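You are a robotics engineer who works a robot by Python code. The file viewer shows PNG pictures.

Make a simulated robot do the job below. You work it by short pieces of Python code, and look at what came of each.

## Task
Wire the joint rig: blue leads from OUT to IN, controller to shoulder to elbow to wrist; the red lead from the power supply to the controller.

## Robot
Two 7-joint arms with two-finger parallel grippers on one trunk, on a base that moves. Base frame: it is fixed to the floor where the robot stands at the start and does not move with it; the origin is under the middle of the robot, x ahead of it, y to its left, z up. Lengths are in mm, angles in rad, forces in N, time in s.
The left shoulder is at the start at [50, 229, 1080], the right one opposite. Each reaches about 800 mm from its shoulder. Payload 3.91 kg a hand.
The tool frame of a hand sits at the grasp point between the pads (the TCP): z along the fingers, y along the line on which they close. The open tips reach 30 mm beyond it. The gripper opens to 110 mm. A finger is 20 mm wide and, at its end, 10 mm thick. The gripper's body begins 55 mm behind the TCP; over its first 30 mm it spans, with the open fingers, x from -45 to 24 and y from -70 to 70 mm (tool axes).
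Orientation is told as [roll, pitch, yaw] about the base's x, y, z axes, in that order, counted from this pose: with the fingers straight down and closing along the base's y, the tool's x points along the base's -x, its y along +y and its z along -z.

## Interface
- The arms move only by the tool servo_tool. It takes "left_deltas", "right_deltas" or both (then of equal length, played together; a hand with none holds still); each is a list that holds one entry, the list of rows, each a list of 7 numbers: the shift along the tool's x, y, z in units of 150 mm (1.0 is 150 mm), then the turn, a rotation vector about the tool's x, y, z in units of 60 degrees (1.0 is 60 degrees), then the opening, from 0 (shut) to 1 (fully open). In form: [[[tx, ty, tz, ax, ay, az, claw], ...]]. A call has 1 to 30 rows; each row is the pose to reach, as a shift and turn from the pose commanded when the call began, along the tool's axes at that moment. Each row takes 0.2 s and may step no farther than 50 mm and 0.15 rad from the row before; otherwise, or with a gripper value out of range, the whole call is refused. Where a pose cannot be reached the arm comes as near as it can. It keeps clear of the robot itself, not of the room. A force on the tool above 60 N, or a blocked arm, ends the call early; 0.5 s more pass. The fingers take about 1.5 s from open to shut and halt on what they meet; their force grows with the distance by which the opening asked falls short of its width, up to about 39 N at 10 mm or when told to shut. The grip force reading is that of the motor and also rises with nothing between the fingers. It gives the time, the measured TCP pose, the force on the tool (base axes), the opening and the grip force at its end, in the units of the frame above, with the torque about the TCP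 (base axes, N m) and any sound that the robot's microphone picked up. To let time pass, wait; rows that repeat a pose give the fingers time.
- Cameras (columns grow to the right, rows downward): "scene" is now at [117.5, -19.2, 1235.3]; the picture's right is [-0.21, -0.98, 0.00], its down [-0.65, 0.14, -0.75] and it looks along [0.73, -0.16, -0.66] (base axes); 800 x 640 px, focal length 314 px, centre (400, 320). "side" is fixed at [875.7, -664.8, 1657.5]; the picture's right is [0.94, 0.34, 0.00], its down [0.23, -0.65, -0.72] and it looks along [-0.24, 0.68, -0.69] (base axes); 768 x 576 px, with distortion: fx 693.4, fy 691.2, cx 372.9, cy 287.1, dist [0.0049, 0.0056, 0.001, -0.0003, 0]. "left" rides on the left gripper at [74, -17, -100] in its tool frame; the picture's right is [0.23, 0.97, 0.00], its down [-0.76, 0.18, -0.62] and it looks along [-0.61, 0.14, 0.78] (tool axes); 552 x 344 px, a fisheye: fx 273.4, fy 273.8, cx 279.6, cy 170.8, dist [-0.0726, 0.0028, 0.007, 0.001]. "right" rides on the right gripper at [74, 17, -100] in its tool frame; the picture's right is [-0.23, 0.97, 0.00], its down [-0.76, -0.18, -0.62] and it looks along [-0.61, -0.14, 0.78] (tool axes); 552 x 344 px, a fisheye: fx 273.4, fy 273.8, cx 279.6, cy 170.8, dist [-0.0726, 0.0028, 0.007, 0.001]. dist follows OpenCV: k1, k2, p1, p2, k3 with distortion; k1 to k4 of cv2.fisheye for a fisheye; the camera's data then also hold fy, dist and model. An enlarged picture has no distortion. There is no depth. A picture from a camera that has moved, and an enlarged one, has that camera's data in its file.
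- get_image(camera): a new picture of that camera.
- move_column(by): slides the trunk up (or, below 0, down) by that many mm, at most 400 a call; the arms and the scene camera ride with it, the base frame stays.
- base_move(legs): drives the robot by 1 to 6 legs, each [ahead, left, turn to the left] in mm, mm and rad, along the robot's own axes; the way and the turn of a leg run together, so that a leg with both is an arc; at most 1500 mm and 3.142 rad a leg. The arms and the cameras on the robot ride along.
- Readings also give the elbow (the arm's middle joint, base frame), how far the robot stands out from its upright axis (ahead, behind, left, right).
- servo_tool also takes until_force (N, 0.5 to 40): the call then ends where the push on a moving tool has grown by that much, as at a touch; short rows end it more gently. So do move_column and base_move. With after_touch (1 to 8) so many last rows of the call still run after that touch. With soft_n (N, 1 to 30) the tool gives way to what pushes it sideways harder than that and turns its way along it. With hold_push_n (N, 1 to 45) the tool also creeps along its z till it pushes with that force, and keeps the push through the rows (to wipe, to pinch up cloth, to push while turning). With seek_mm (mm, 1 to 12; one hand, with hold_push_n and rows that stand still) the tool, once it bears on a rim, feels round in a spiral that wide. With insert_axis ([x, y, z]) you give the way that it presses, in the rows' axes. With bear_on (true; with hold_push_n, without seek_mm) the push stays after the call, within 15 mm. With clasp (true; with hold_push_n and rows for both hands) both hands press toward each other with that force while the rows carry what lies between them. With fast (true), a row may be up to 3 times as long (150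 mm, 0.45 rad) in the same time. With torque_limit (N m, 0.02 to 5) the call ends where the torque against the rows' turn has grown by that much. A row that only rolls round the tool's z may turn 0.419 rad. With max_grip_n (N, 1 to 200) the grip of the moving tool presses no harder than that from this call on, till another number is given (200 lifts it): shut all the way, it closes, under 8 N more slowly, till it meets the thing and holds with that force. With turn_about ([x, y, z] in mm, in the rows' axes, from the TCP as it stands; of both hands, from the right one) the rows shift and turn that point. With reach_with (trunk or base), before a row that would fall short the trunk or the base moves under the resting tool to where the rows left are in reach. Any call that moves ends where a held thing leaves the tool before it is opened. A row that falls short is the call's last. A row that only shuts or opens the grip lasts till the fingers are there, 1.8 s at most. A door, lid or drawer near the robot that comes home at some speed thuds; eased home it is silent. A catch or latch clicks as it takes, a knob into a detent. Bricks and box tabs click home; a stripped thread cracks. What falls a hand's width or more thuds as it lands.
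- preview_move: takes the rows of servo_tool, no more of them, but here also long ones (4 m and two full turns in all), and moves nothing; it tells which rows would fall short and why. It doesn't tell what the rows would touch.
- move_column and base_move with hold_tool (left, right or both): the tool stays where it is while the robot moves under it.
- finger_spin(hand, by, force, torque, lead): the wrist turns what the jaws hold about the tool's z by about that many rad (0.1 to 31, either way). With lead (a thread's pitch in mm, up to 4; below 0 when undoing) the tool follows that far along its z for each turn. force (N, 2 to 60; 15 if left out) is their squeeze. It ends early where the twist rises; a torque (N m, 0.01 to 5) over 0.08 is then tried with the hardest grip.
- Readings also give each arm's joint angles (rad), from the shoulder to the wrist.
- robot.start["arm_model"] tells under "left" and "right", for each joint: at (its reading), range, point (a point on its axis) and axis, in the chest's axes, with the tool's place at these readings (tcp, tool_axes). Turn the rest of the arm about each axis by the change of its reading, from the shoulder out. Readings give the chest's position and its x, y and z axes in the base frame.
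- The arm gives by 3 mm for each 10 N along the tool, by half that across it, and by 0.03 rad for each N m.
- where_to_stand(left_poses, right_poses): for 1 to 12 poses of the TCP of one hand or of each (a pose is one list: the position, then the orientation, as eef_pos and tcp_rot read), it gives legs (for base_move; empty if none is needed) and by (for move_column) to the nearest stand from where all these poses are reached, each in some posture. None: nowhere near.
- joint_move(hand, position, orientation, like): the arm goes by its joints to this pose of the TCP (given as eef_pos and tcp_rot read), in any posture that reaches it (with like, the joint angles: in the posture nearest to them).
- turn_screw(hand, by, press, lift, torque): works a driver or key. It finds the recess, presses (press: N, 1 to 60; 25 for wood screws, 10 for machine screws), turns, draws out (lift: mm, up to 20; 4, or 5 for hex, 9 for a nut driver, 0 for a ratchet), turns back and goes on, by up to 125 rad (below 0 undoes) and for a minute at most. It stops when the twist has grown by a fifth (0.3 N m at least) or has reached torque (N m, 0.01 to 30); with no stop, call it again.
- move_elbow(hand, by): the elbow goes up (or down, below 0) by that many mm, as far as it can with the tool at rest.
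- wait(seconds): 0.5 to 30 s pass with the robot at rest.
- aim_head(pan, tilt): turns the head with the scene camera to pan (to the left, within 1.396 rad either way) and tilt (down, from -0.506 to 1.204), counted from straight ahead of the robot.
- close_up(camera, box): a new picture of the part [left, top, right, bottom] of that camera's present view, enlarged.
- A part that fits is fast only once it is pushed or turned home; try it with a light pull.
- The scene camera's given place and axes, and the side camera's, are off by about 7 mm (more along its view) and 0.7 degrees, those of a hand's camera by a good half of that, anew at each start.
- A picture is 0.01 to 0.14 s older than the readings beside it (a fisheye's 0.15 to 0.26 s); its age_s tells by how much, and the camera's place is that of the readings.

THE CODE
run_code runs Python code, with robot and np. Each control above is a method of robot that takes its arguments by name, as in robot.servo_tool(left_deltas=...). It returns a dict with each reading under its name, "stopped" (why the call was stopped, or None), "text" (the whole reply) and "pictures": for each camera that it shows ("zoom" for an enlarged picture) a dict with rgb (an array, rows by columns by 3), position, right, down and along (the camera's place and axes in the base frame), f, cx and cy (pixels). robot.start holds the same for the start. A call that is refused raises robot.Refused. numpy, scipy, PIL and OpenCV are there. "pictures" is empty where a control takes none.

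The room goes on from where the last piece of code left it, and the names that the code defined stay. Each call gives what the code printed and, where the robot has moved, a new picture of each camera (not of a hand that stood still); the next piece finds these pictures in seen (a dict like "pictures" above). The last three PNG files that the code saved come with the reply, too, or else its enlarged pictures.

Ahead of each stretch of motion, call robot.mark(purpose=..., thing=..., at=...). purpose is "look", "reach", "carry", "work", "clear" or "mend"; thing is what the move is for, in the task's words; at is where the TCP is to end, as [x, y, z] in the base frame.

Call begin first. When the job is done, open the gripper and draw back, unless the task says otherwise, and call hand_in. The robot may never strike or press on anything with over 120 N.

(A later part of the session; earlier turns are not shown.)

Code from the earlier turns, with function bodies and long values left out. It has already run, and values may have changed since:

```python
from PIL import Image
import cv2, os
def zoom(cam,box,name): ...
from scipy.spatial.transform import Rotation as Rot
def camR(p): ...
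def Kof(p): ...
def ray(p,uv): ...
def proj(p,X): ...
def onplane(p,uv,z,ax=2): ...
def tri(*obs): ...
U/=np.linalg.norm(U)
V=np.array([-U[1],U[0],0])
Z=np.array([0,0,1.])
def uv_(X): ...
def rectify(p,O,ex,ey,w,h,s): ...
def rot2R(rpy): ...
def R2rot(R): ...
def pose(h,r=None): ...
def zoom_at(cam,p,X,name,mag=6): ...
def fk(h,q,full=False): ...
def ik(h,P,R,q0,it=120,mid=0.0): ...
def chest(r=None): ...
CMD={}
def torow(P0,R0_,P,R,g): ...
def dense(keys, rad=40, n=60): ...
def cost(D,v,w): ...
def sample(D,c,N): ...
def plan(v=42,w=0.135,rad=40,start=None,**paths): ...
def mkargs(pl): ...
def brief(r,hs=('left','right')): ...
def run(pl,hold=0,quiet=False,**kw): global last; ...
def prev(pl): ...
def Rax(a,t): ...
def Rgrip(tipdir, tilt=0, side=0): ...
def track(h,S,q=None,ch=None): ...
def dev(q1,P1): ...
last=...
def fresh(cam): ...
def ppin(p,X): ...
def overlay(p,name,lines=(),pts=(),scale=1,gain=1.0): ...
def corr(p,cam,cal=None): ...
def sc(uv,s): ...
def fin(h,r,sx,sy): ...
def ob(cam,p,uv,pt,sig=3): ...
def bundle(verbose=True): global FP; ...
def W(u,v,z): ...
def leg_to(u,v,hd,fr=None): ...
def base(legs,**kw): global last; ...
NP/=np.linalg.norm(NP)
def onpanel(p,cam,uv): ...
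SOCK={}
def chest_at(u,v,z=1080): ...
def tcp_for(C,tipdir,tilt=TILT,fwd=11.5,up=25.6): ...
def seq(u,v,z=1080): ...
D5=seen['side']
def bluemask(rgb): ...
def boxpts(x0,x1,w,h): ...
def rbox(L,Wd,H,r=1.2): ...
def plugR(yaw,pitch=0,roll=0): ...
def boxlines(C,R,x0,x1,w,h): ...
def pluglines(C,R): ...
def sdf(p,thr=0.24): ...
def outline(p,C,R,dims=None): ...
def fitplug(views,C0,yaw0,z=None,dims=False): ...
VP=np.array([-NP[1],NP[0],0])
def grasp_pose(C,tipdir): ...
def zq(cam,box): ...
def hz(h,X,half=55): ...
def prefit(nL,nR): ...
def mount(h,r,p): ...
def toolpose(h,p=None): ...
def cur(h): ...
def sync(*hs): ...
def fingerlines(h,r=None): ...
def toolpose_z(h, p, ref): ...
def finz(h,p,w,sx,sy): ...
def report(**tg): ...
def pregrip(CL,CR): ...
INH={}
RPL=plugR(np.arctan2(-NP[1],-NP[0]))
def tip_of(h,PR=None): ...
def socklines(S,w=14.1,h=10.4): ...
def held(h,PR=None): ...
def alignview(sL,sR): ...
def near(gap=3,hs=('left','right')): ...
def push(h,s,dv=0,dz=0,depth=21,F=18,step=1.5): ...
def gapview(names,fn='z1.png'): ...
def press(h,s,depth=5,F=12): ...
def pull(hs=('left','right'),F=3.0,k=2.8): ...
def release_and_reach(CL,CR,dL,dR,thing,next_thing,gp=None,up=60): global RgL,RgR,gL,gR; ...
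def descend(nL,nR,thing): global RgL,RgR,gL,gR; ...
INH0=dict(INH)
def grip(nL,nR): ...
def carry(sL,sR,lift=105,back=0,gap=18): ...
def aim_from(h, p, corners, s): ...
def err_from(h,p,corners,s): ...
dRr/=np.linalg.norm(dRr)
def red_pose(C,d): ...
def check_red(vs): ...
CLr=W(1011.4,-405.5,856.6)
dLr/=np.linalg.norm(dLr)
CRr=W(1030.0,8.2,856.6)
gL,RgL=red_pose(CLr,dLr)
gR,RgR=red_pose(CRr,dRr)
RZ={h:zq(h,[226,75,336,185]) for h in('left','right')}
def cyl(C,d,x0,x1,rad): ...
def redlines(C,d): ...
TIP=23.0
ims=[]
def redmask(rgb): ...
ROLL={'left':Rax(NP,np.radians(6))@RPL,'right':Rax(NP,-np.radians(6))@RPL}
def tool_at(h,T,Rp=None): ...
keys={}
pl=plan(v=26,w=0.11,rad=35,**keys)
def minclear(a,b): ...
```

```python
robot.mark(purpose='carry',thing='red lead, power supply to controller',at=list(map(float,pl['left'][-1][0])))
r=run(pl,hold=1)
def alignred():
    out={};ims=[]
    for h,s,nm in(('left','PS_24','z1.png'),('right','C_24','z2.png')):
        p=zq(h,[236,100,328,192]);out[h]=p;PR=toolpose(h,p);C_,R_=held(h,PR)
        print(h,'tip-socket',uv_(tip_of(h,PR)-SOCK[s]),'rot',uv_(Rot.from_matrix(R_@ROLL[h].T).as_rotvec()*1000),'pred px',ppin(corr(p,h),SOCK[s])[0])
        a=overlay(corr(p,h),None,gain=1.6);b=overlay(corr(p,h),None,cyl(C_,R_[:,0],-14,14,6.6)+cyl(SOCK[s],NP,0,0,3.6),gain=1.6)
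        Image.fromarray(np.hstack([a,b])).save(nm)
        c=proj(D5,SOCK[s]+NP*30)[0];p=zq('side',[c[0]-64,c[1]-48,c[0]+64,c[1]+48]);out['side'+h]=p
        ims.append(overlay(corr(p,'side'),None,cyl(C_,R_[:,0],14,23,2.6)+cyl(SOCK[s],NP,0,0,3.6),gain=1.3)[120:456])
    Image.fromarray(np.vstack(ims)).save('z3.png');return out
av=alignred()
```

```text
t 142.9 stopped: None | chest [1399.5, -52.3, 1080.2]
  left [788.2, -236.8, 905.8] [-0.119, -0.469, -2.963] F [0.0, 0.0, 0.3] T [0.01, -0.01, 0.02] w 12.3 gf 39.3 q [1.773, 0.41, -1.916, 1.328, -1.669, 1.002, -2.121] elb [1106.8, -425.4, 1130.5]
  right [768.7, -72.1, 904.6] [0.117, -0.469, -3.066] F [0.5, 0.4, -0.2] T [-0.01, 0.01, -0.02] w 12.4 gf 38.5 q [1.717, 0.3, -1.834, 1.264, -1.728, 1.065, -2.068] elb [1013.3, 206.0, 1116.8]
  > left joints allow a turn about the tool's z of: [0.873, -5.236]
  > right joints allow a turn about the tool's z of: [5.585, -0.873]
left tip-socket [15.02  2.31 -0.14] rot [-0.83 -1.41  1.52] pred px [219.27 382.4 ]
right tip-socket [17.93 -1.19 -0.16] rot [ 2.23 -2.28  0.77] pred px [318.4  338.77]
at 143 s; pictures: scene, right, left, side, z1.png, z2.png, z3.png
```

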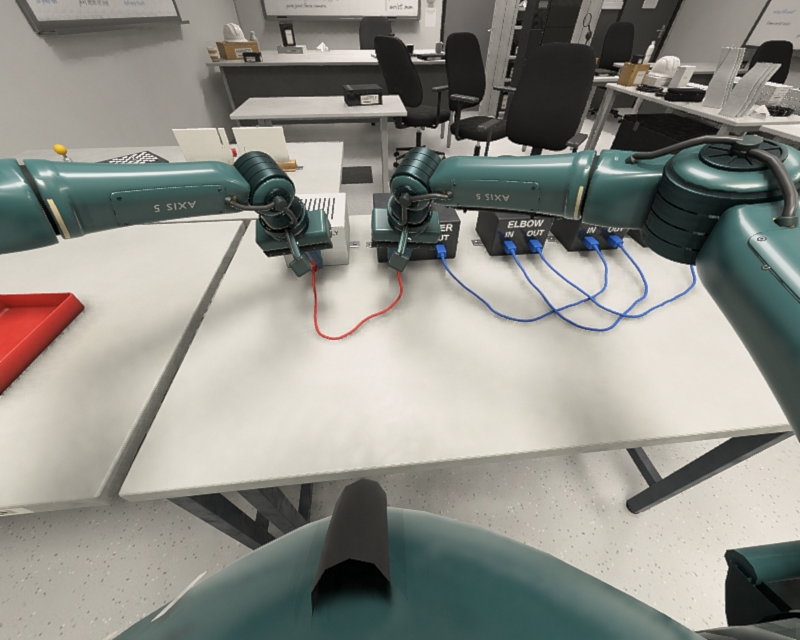

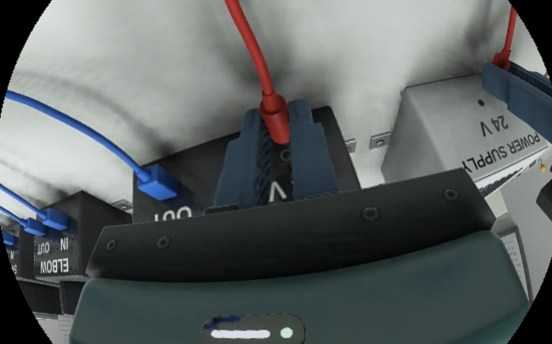

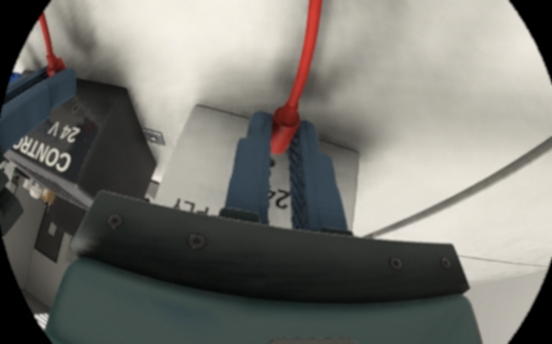

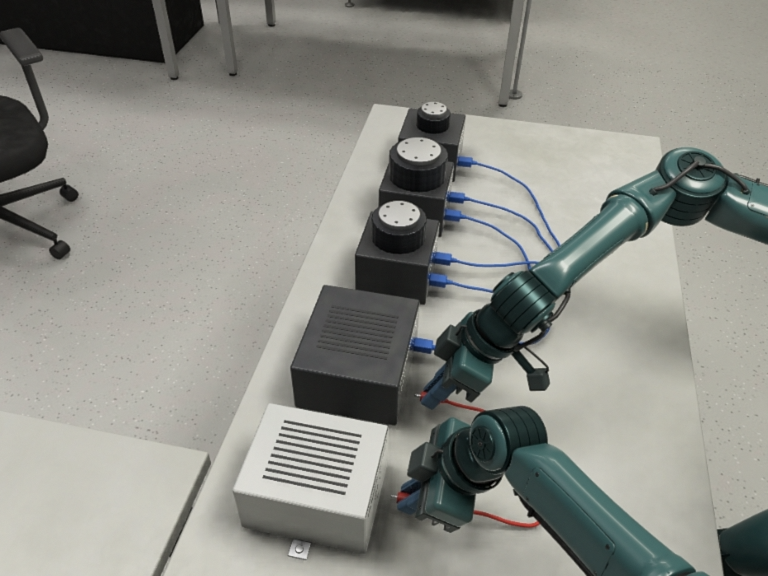

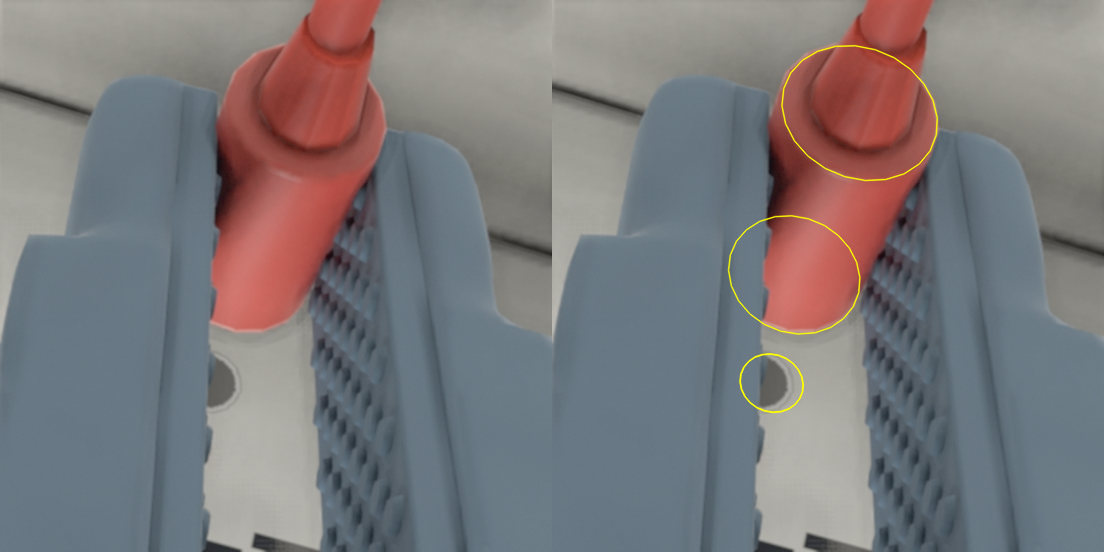

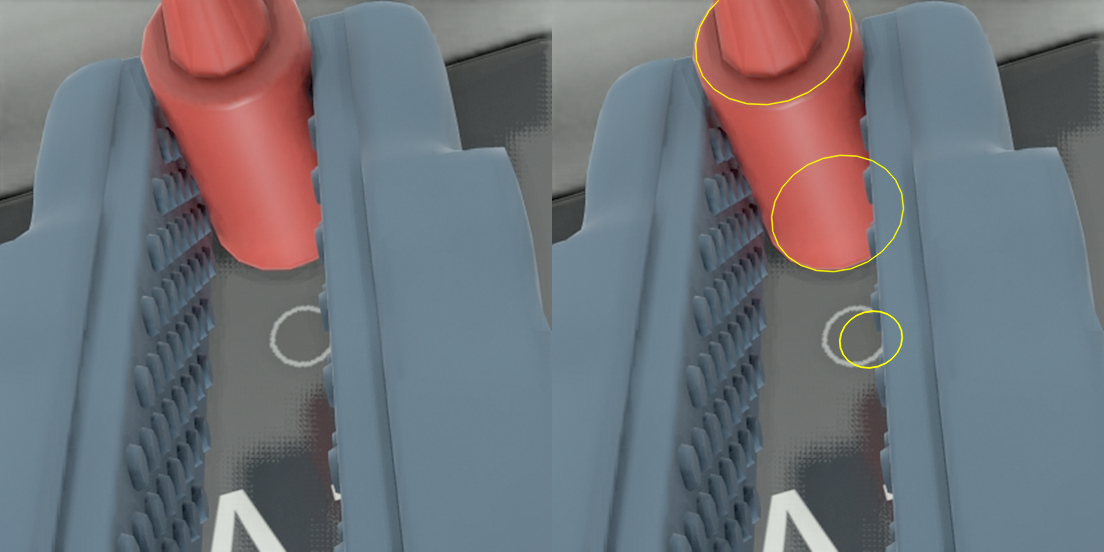

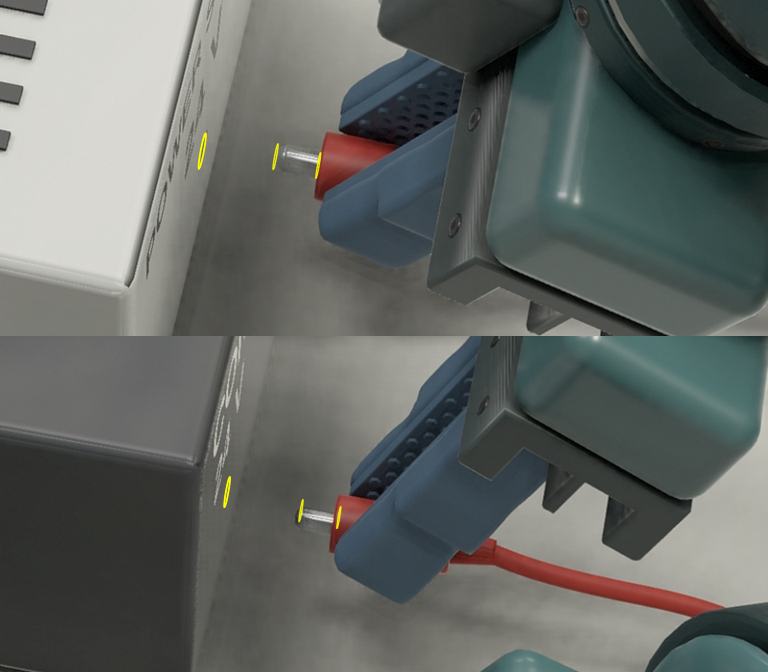

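```python
AIM={}
for h,s,q in(('left','PS_24',(207,381)),('right','C_24',(302,337))):
    X=onpanel(av[h],h,q);print(h,'seen-model',uv_(X-SOCK[s]),'tip-seen',uv_(tip_of(h,toolpose(h,av[h]))-X));AIM[h]=X
AIM['left']+=Z*0.2;AIM['right']+=NP*1.0+Z*0.7-VP*0.3
robot.mark(purpose='carry',thing='red lead, power supply to controller',at=list(map(float,tool_at('left',AIM['left']-NP*9)[0])))
sync()
k={h:[tool_at(h,AIM[h]+NP*10),tool_at(h,AIM[h]+NP*3)] for h in('left','right')}
r=run(plan(v=6,rad=6,**k),until_force=6,hold=1)
for h in k: print(h,'tip-aim',uv_(tip_of(h)-AIM[h]),'by reading',uv_(tip_of(h,pose(h))-AIM[h]))
av=alignred()
```

```text
left seen-model [-0.01  1.38  0.25] tip-seen [15.03  0.94 -0.39]
right seen-model [-0.01  1.76 -0.8 ] tip-seen [17.95 -2.95  0.64]
t 144.2 stopped: None | chest [1399.5, -52.3, 1080.2]
  left [776.7, -238.4, 906.3] [-0.114, -0.47, -2.965] F [-0.5, -0.8, 0.3] T [-0.01, 0.01, 0.01] w 12.3 gf 39.0 q [1.758, 0.386, -1.904, 1.262, -1.648, 1.002, -2.169] elb [1105.2, -420.8, 1129.1]
  right [754.5, -71.7, 905.0] [0.115, -0.467, -3.07] F [0.3, 0.2, -0.5] T [-0.01, -0.01, -0.03] w 12.4 gf 39.7 q [1.703, 0.276, -1.824, 1.182, -1.707, 1.061, -2.131] elb [1013.6, 196.1, 1115.9]
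  > left joints allow a turn about the tool's z of: [0.698, -5.236]
  > right joints allow a turn about the tool's z of: [5.236, -0.873]
left tip-aim [ 2.97 -0.4   0.4 ] by reading [ 3.46  0.88 -0.12]
right tip-aim [ 1.03 -0.79 -1.26] by reading [ 1.63 -1.8  -0.87]
left tip-socket [2.96 0.98 0.85] rot [-2.33 -0.9   1.75] pred px [230.7  323.37]
right tip-socket [ 2.02  0.68 -1.36] rot [ 2.1  -0.91 -0.52] pred px [313.32 275.47]
at 144 s; pictures: scene, right, left, side, z1.png, z2.png, z3.png
```

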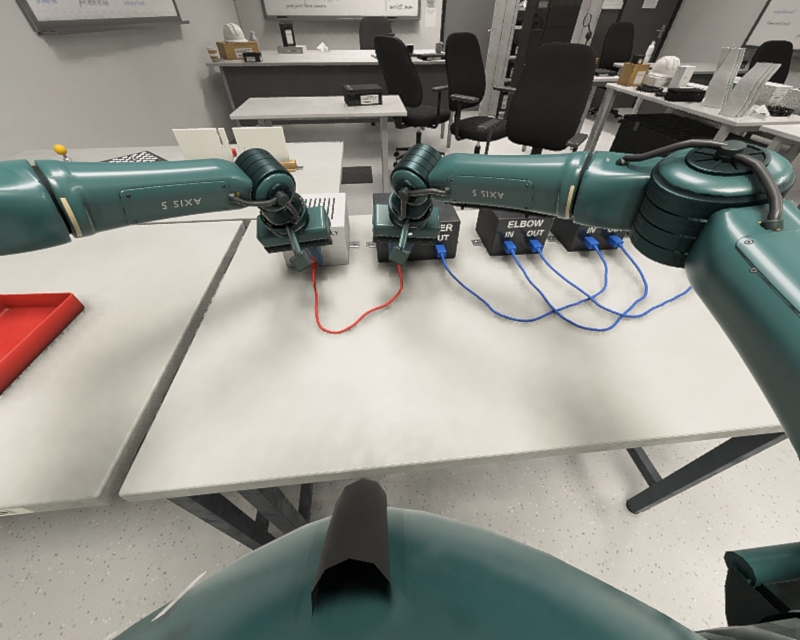

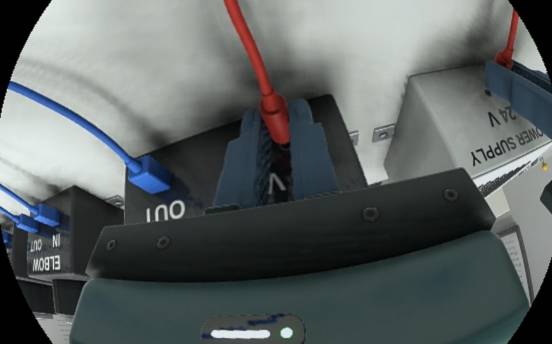

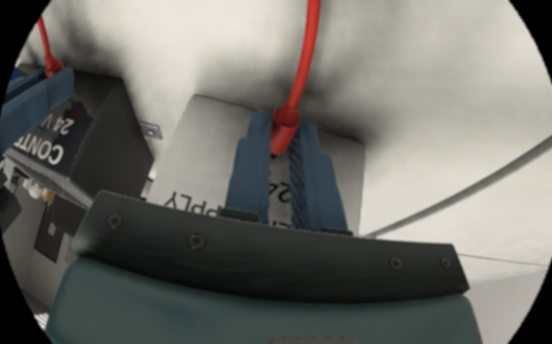

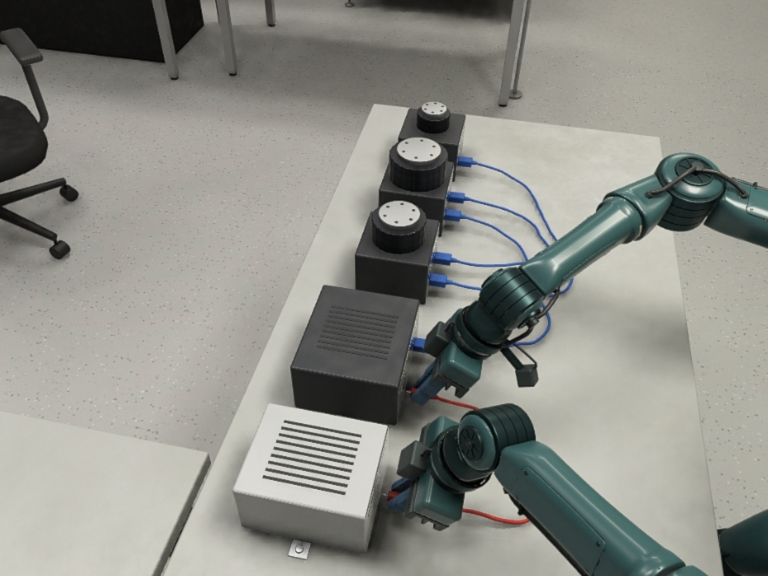

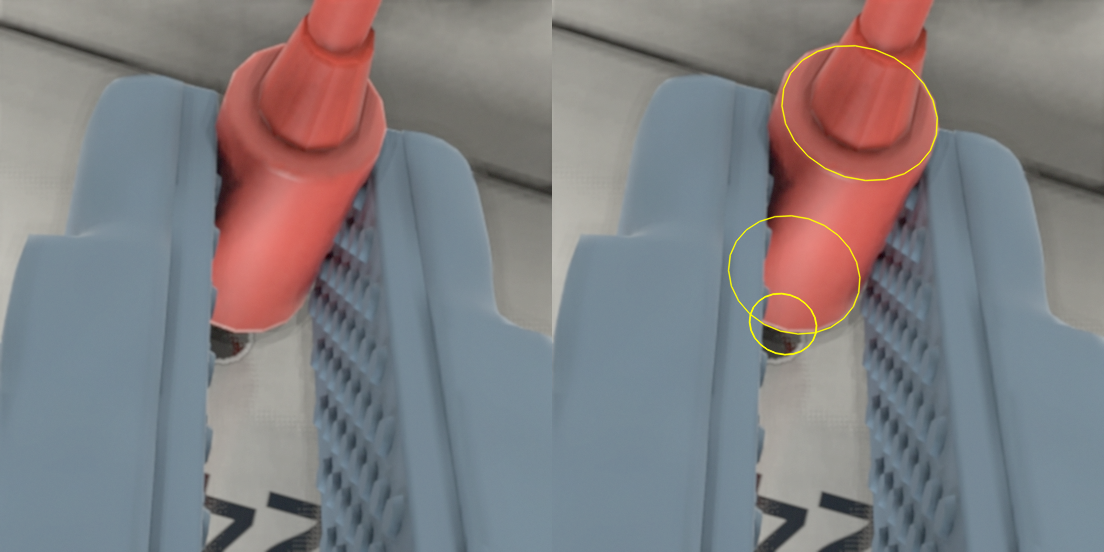

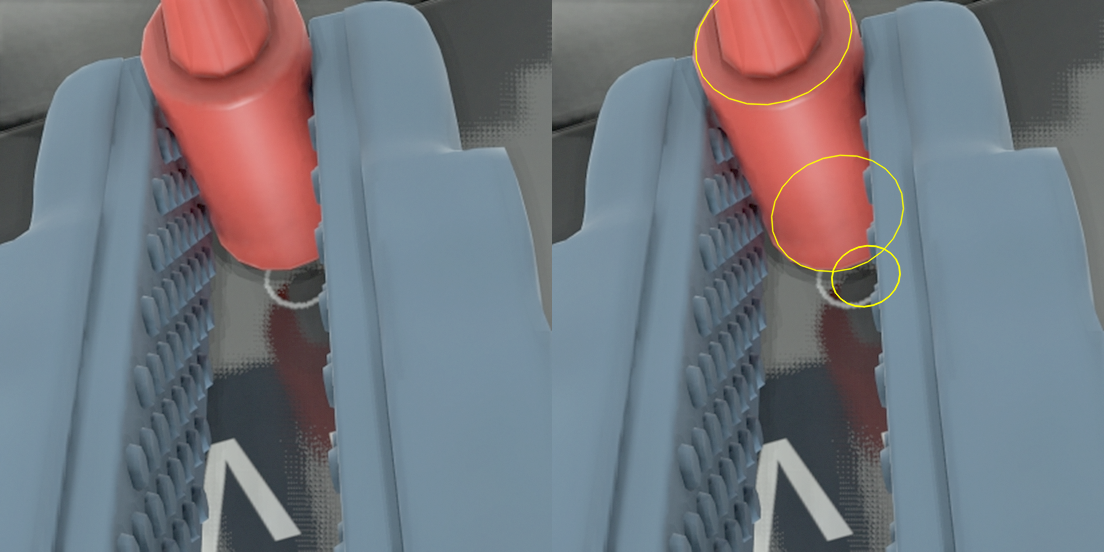

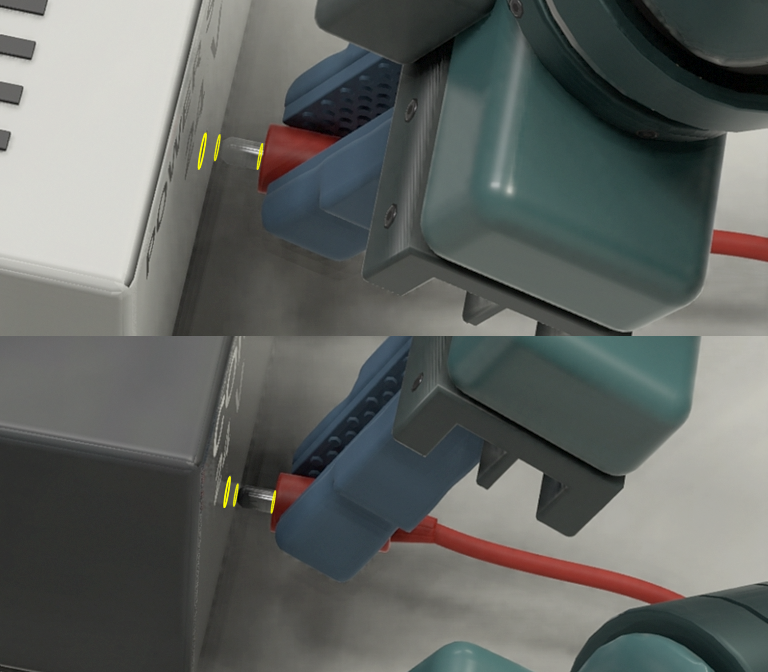

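```python
E={}
for h,s,q in(('left','PS_24',(221,332)),('right','C_24',(299,275))):
    X=onpanel(av[h],h,q);E[h]=tip_of(h,toolpose(h,av[h]))-X;print(h,uv_(E[h]))
robot.mark(purpose='work',thing='red plug into the power supply',at=list(map(float,tool_at('left',AIM['left']-NP*9)[0])))
def push(h,s,dv=0,dz=0,depth=21,F=18,step=1.5):
    sync(h);P,R=cur(h);P1=P+VP*dv+Z*dz
    S=[(P1-NP*d,R,0.0) for d in np.r_[0.3,np.arange(step*0.8,depth+1e-6,step)]]
    r=run({h:S},until_force=F)
    print('moved',uv_(pose(h)[0]-P),'tip-socket',uv_(tip_of(h)-SOCK[s]),'F(n,v,z)',uv_(np.array(r[h+'_wrist_force'])));return r
r=push('left','PS_24',dv=-(E['left']@VP),dz=-E['left'][2]-0.2,depth=21,F=17)
gapview(['PS_24','C_24'])
```

```text
left [ 2.96  0.21 -0.47]
right [ 2.03 -0.76 -0.83]
t 147.9 stopped: stopped in row 15 (left hand): the force on the tool changed by as much as was asked; the commanded pose now lies on the row's line, as far along as the tool got | chest [1399.7, -52.4, 1080.2]
  left [763.5, -240.3, 907.4] [-0.109, -0.453, -2.967] F [3.9, -1.4, 0.8] T [-0.04, -0.07, 0.02] w 12.3 gf 38.7 q [1.737, 0.346, -1.887, 1.159, -1.611, 1.021, -2.244] elb [1097.5, -411.1, 1120.5]
  > left joints allow a turn about the tool's z of: [0.698, -5.236]
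  > heard: snap
  > stopped in row 15 (left hand): the force on the tool changed by as much as was asked; the commanded pose now lies on the row's line, as far along as the tool got
moved [-12.79   0.89   0.51] tip-socket [-9.89  0.65  0.3 ] F(n,v,z) [ 3.71 -1.85  0.8 ]
at 148 s; pictures: scene, left, side, z1.png
```

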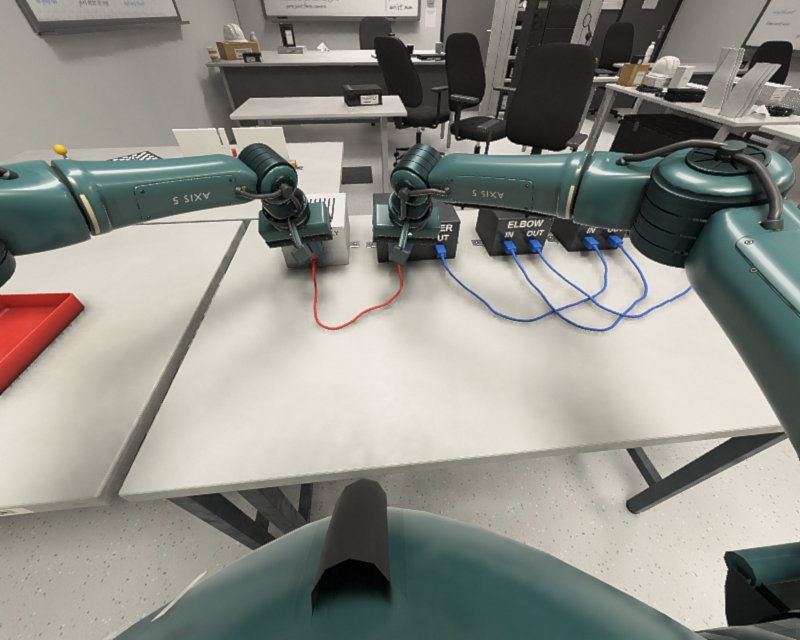

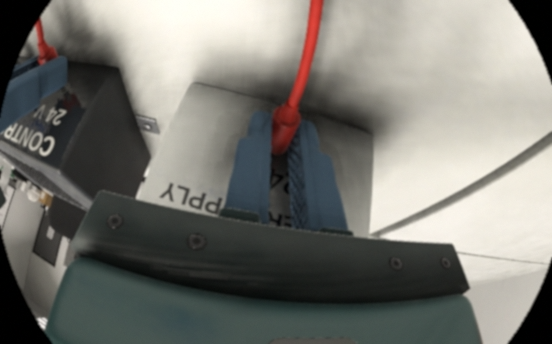

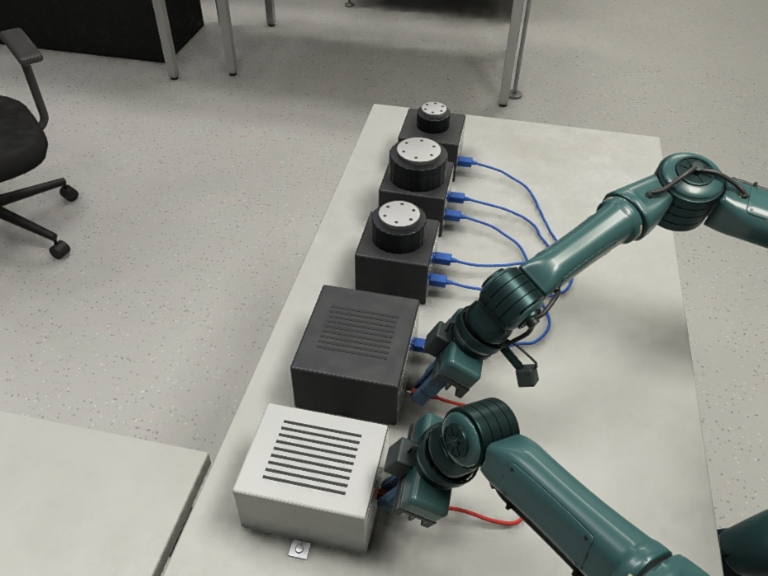

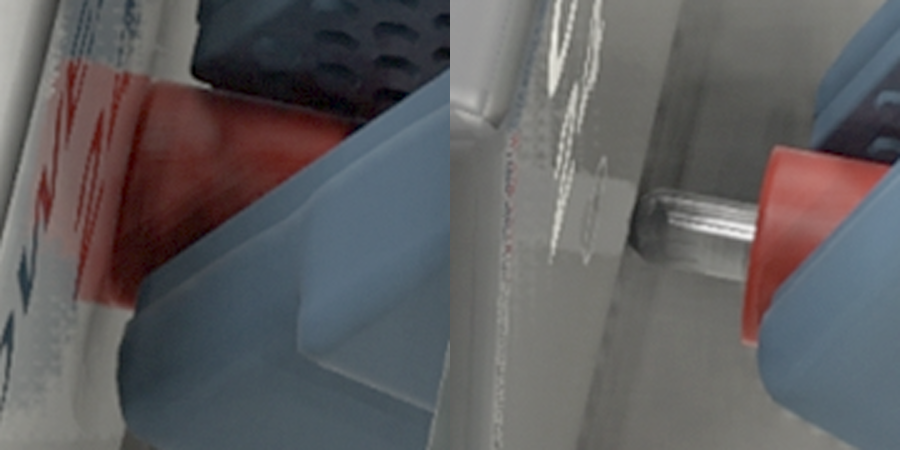

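```python
robot.mark(purpose='work',thing='red plug into the controller',at=list(map(float,tool_at('right',AIM['right']-NP*9)[0])))
r=push('right','C_24',dv=-(E['right']@VP)-0.25,dz=-E['right'][2]-0.2,depth=21,F=17)
gapview(['PS_24','C_24'])
```

```text
t 151.5 stopped: stopped in row 15 (right hand): the force on the tool changed by as much as was asked; the commanded pose now lies on the row's line, as far along as the tool got | chest [1401.2, -52.4, 1079.1]
  right [741.5, -73.1, 905.8] [0.11, -0.455, -3.063] F [2.8, 1.0, 1.9] T [0.03, -0.07, -0.01] w 12.4 gf 39.1 q [1.688, 0.236, -1.808, 1.08, -1.674, 1.072, -2.206] elb [1012.7, 186.5, 1108.4]
  > right joints allow a turn about the tool's z of: [5.236, -0.698]
  > heard: snap
  > stopped in row 15 (right hand): the force on the tool changed by as much as was asked; the commanded pose now lies on the row's line, as far along as the tool got
moved [-12.75  -0.9    0.86] tip-socket [-9.47  0.59  0.95] F(n,v,z) [2.9  0.66 1.9 ]
at 152 s; pictures: scene, right, side, z1.png
```

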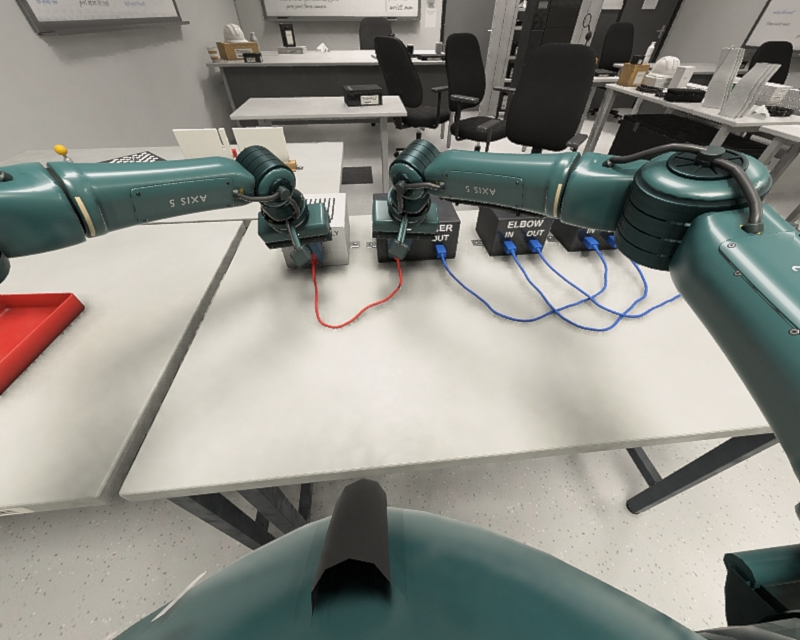

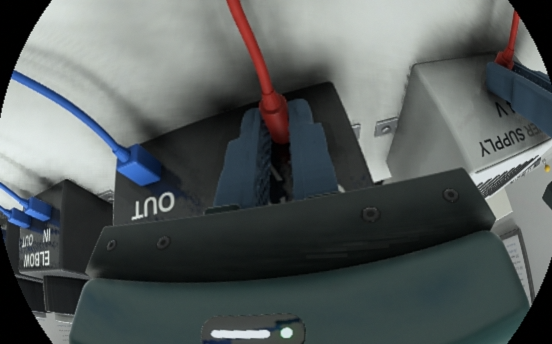

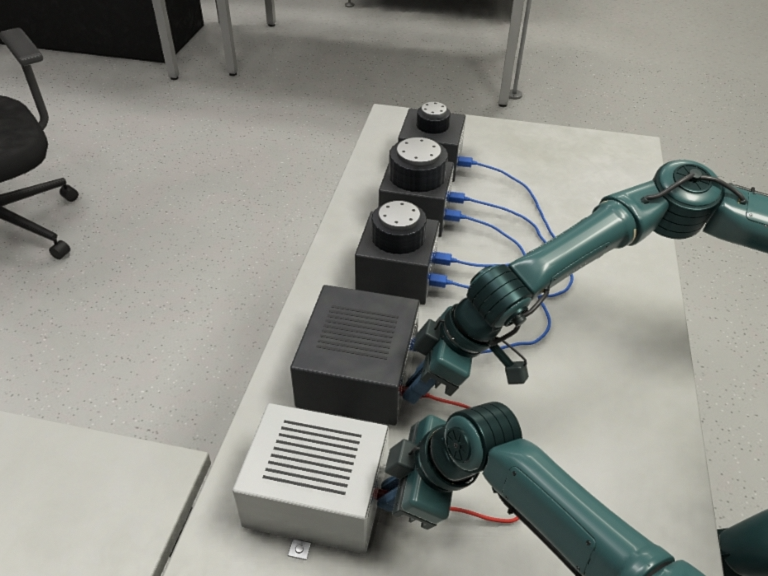

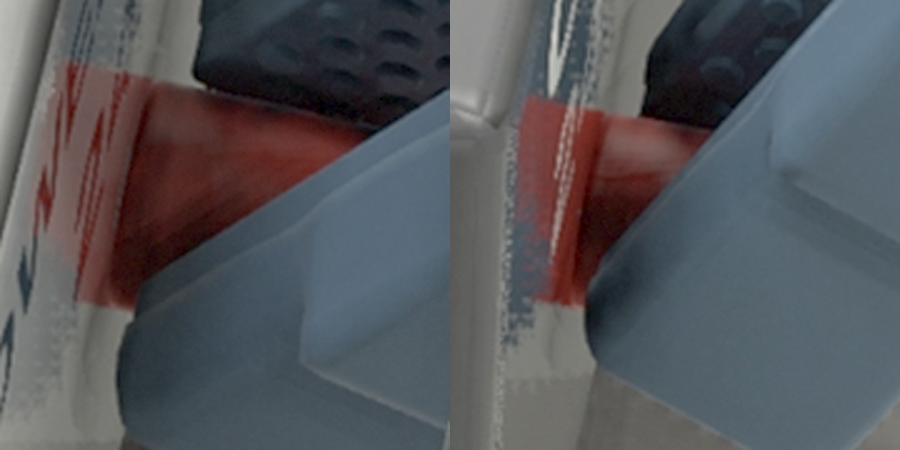

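```python
print([np.array(last[h+'_wrist_force'])@NP for h in('left','right')])
robot.mark(purpose='work',thing='light pull on the red plugs',at=list(map(float,pose('left')[0])))
pl={}
for h in('left','right'):
    d=float(np.clip((np.array(last[h+'_wrist_force'])@NP+3.2)/2.1,1.5,3.3));P,R=cur(h);pl[h]=[(P+NP*d*t,R,0.0) for t in(0.4,0.75,1,1,1)]
r=run(pl);print(np.array(r['left_mean force'])@NP,np.array(r['right_mean force'])@NP)
gapview(['PS_24','C_24'])
```

```text
[np.float64(2.3182442410216852), np.float64(2.9033865986995435)]
t 152.6 stopped: None | chest [1398.8, -51.4, 1080.1]
  left [764.2, -241.3, 907.1] [-0.125, -0.476, -2.966] F [-4.6, -0.2, 2.1] T [0.03, 0.17, 0.02] w 12.3 gf 39.1 q [1.738, 0.368, -1.89, 1.197, -1.637, 0.99, -2.222] elb [1101.4, -414.9, 1124.1]
  right [741.9, -72.9, 905.3] [0.115, -0.472, -3.066] F [-1.9, -1.5, 0.2] T [-0.03, -0.01, 0.03] w 12.4 gf 38.8 q [1.691, 0.248, -1.812, 1.11, -1.693, 1.058, -2.182] elb [1012.9, 188.6, 1111.3]
  > left joints allow a turn about the tool's z of: [0.698, -5.236]
  > right joints allow a turn about the tool's z of: [5.236, -0.698]
-5.187735610840989 -1.9433269097428516
at 153 s; pictures: scene, side, z1.png
```

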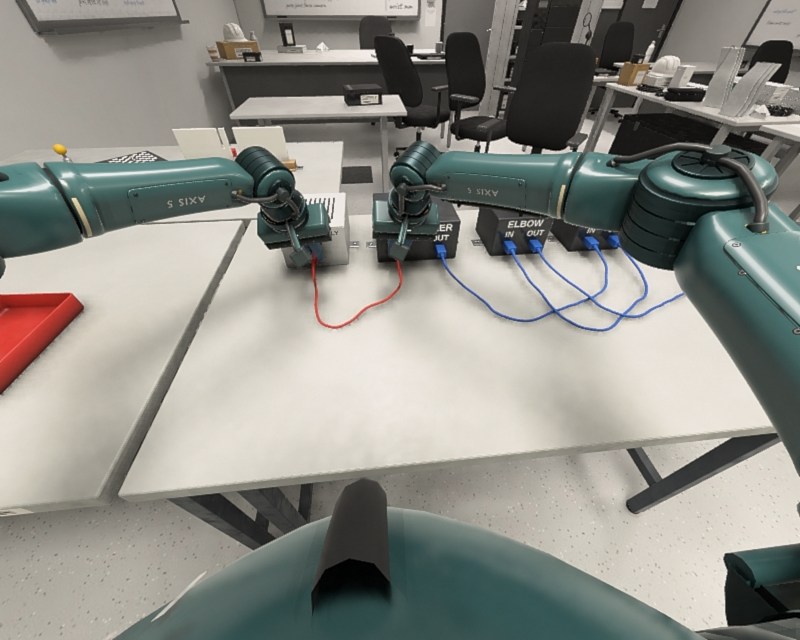

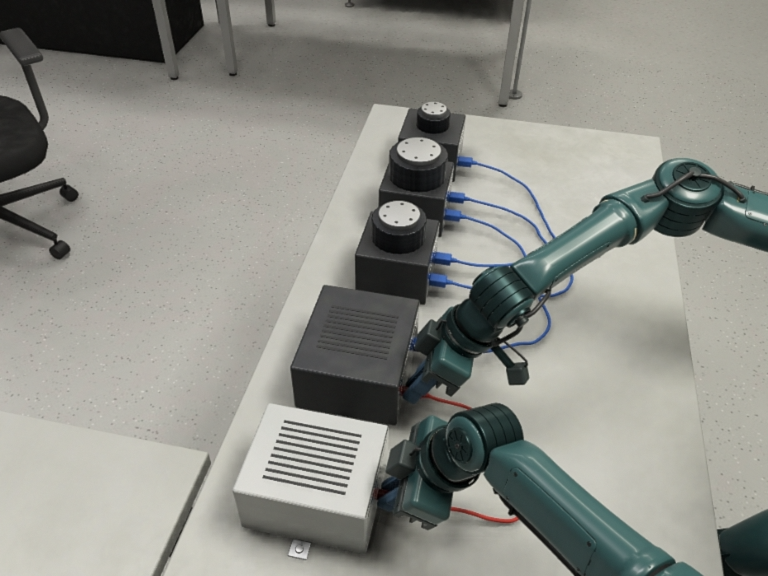

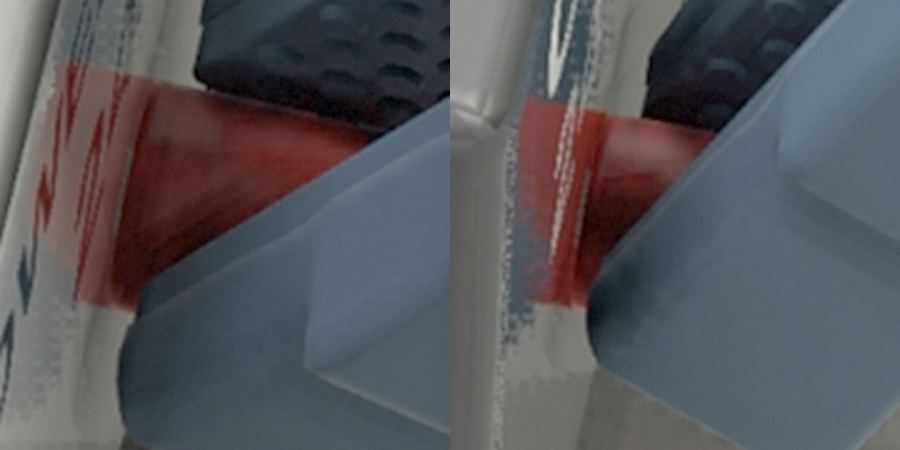

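```python
PL,RL=cur('left');PR,RR=cur('right')
EL=W(1000,-450,1040);ER=W(1000,30,1040);RE=Rgrip(-NP,np.radians(15))
robot.mark(purpose='clear',thing='red lead',at=list(map(float,EL)))
r=run({'left':[(PL-NP*1.0,RL,0.25)],'right':[(PR-NP*0.4,RR,0.25)]},quiet=True)
pl=plan(v=36,rad=45,left=[(PL-RL[:,2]*70+NP*12,RL,0.27),(EL,RE,1.0)],right=[(PR-RR[:,2]*70+NP*12,RR,0.27),(ER,RE,1.0)])
p_=prev(pl)
if 'every row' in p_['text']: r=run(pl)
```

```text
every row is in reach
t 156.2 stopped: None | chest [1398.9, -52.0, 1082.1]
  left [1043.9, -325.7, 1038.3] [-0.003, -0.265, -3.012] F [0.1, 0.4, 0.0] T [0.01, 0.04, -0.01] w 110.1 gf 0.1 q [2.229, 1.042, -1.799, 2.169, -1.346, 1.552, -2.033] elb [1270.8, -556.9, 1182.1]
  right [989.9, 149.9, 1033.4] [0.001, -0.275, -3.014] F [1.0, 0.0, 0.2] T [0.0, 0.0, -0.02] w 107.7 gf 0.0 q [2.149, 1.141, -1.714, 2.201, -1.391, 1.6, -2.093] elb [1163.5, 424.1, 1158.6]
  > left joints allow a turn about the tool's z of: [0.873, -5.061]
  > right joints allow a turn about the tool's z of: [5.061, -0.873]
at 156 s; pictures: scene, right, left, side
```

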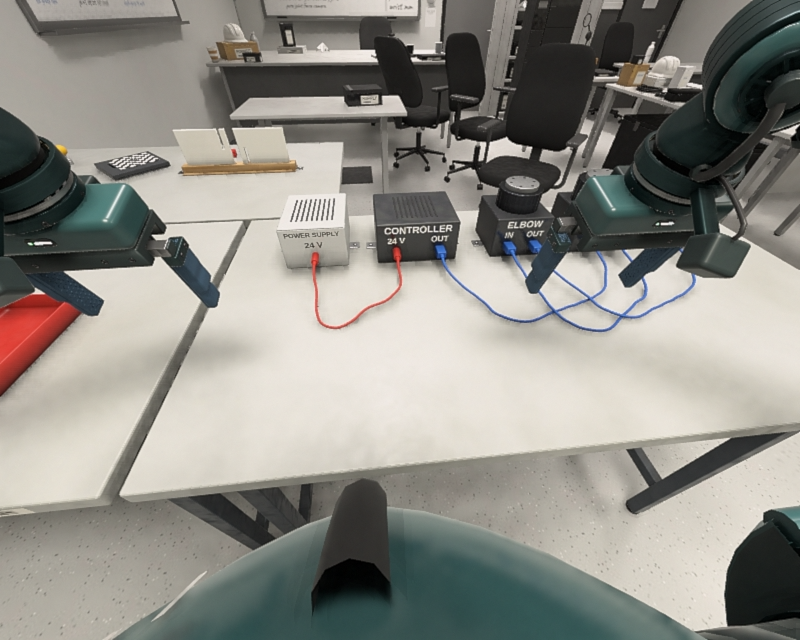

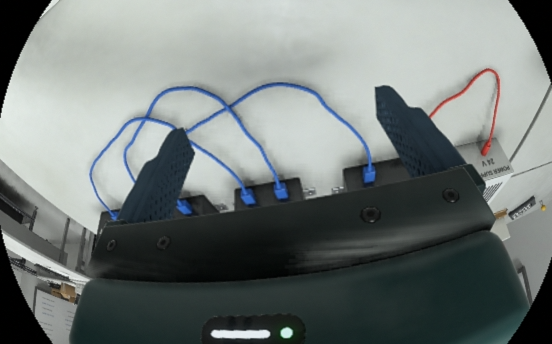

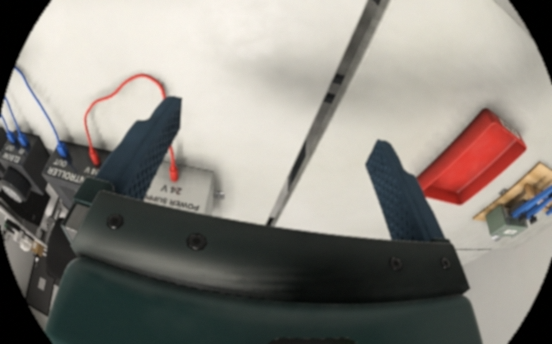

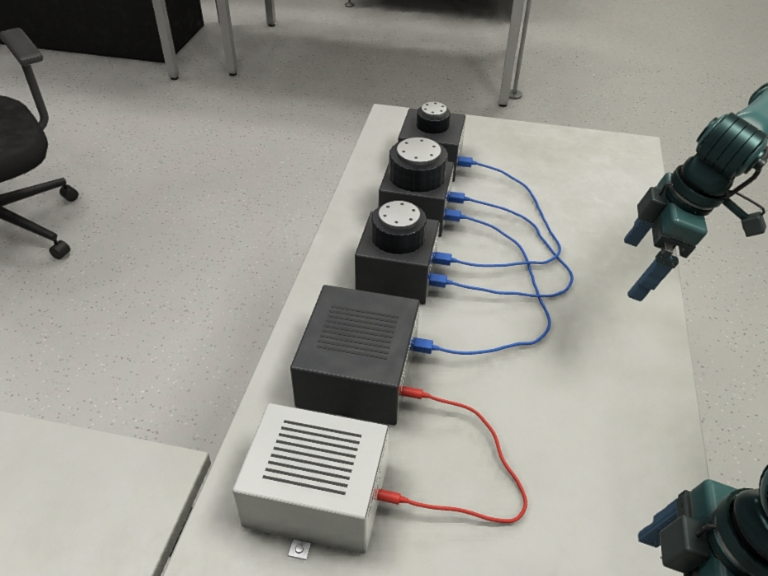

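```python
gapview(['C_OUT','S_IN','S_OUT','E_IN'],'a.png');gapview(['E_OUT','W_IN','PS_24','C_24'],'b.png')
im=np.vstack([np.array(Image.open('a.png')),np.array(Image.open('b.png'))]);os.remove('a.png');os.remove('b.png')
Image.fromarray(cv2.resize(im,None,fx=0.7,fy=0.7,interpolation=cv2.INTER_AREA)).save('z1.png')
zz=zoom('side',[340,130,620,380],'z2.png')
```

```text
at 156 s; pictures: z1.png, z2.png
```

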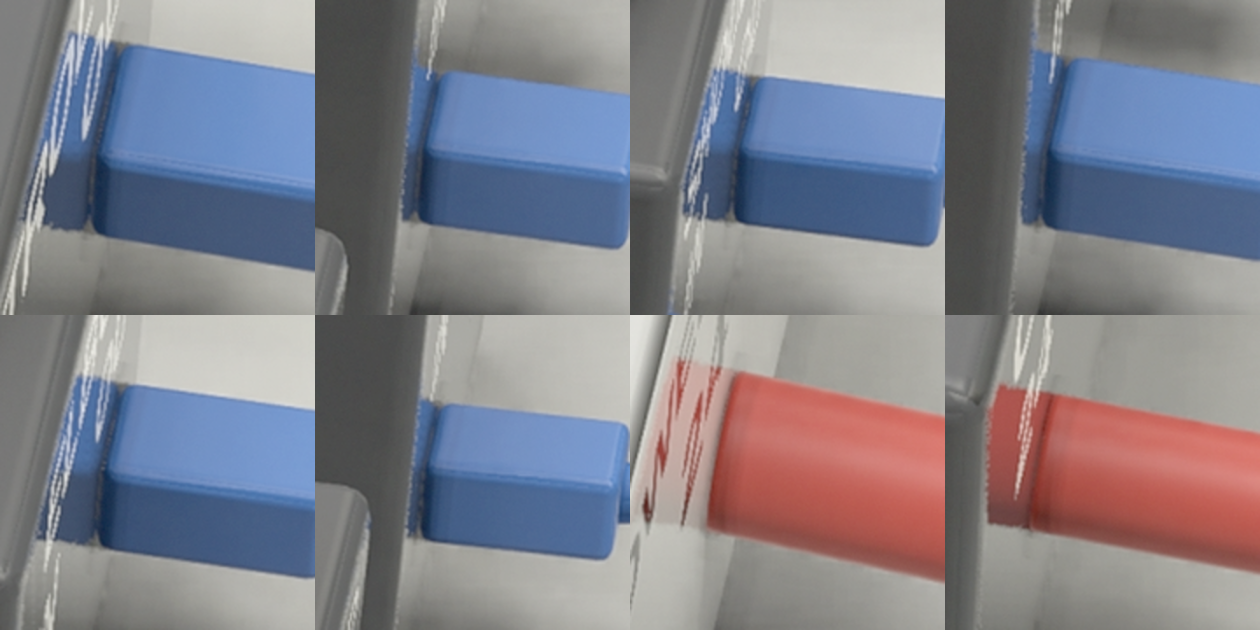

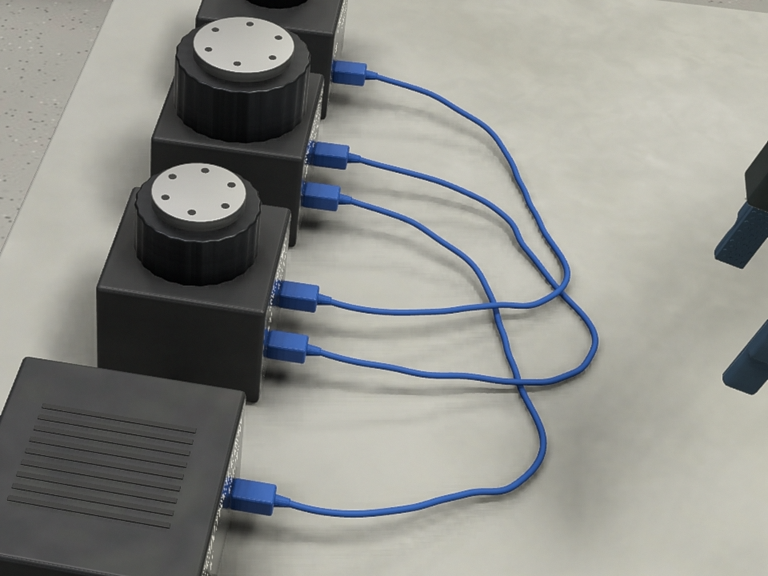

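Request:
hand_in()

```text
Handed in.
```

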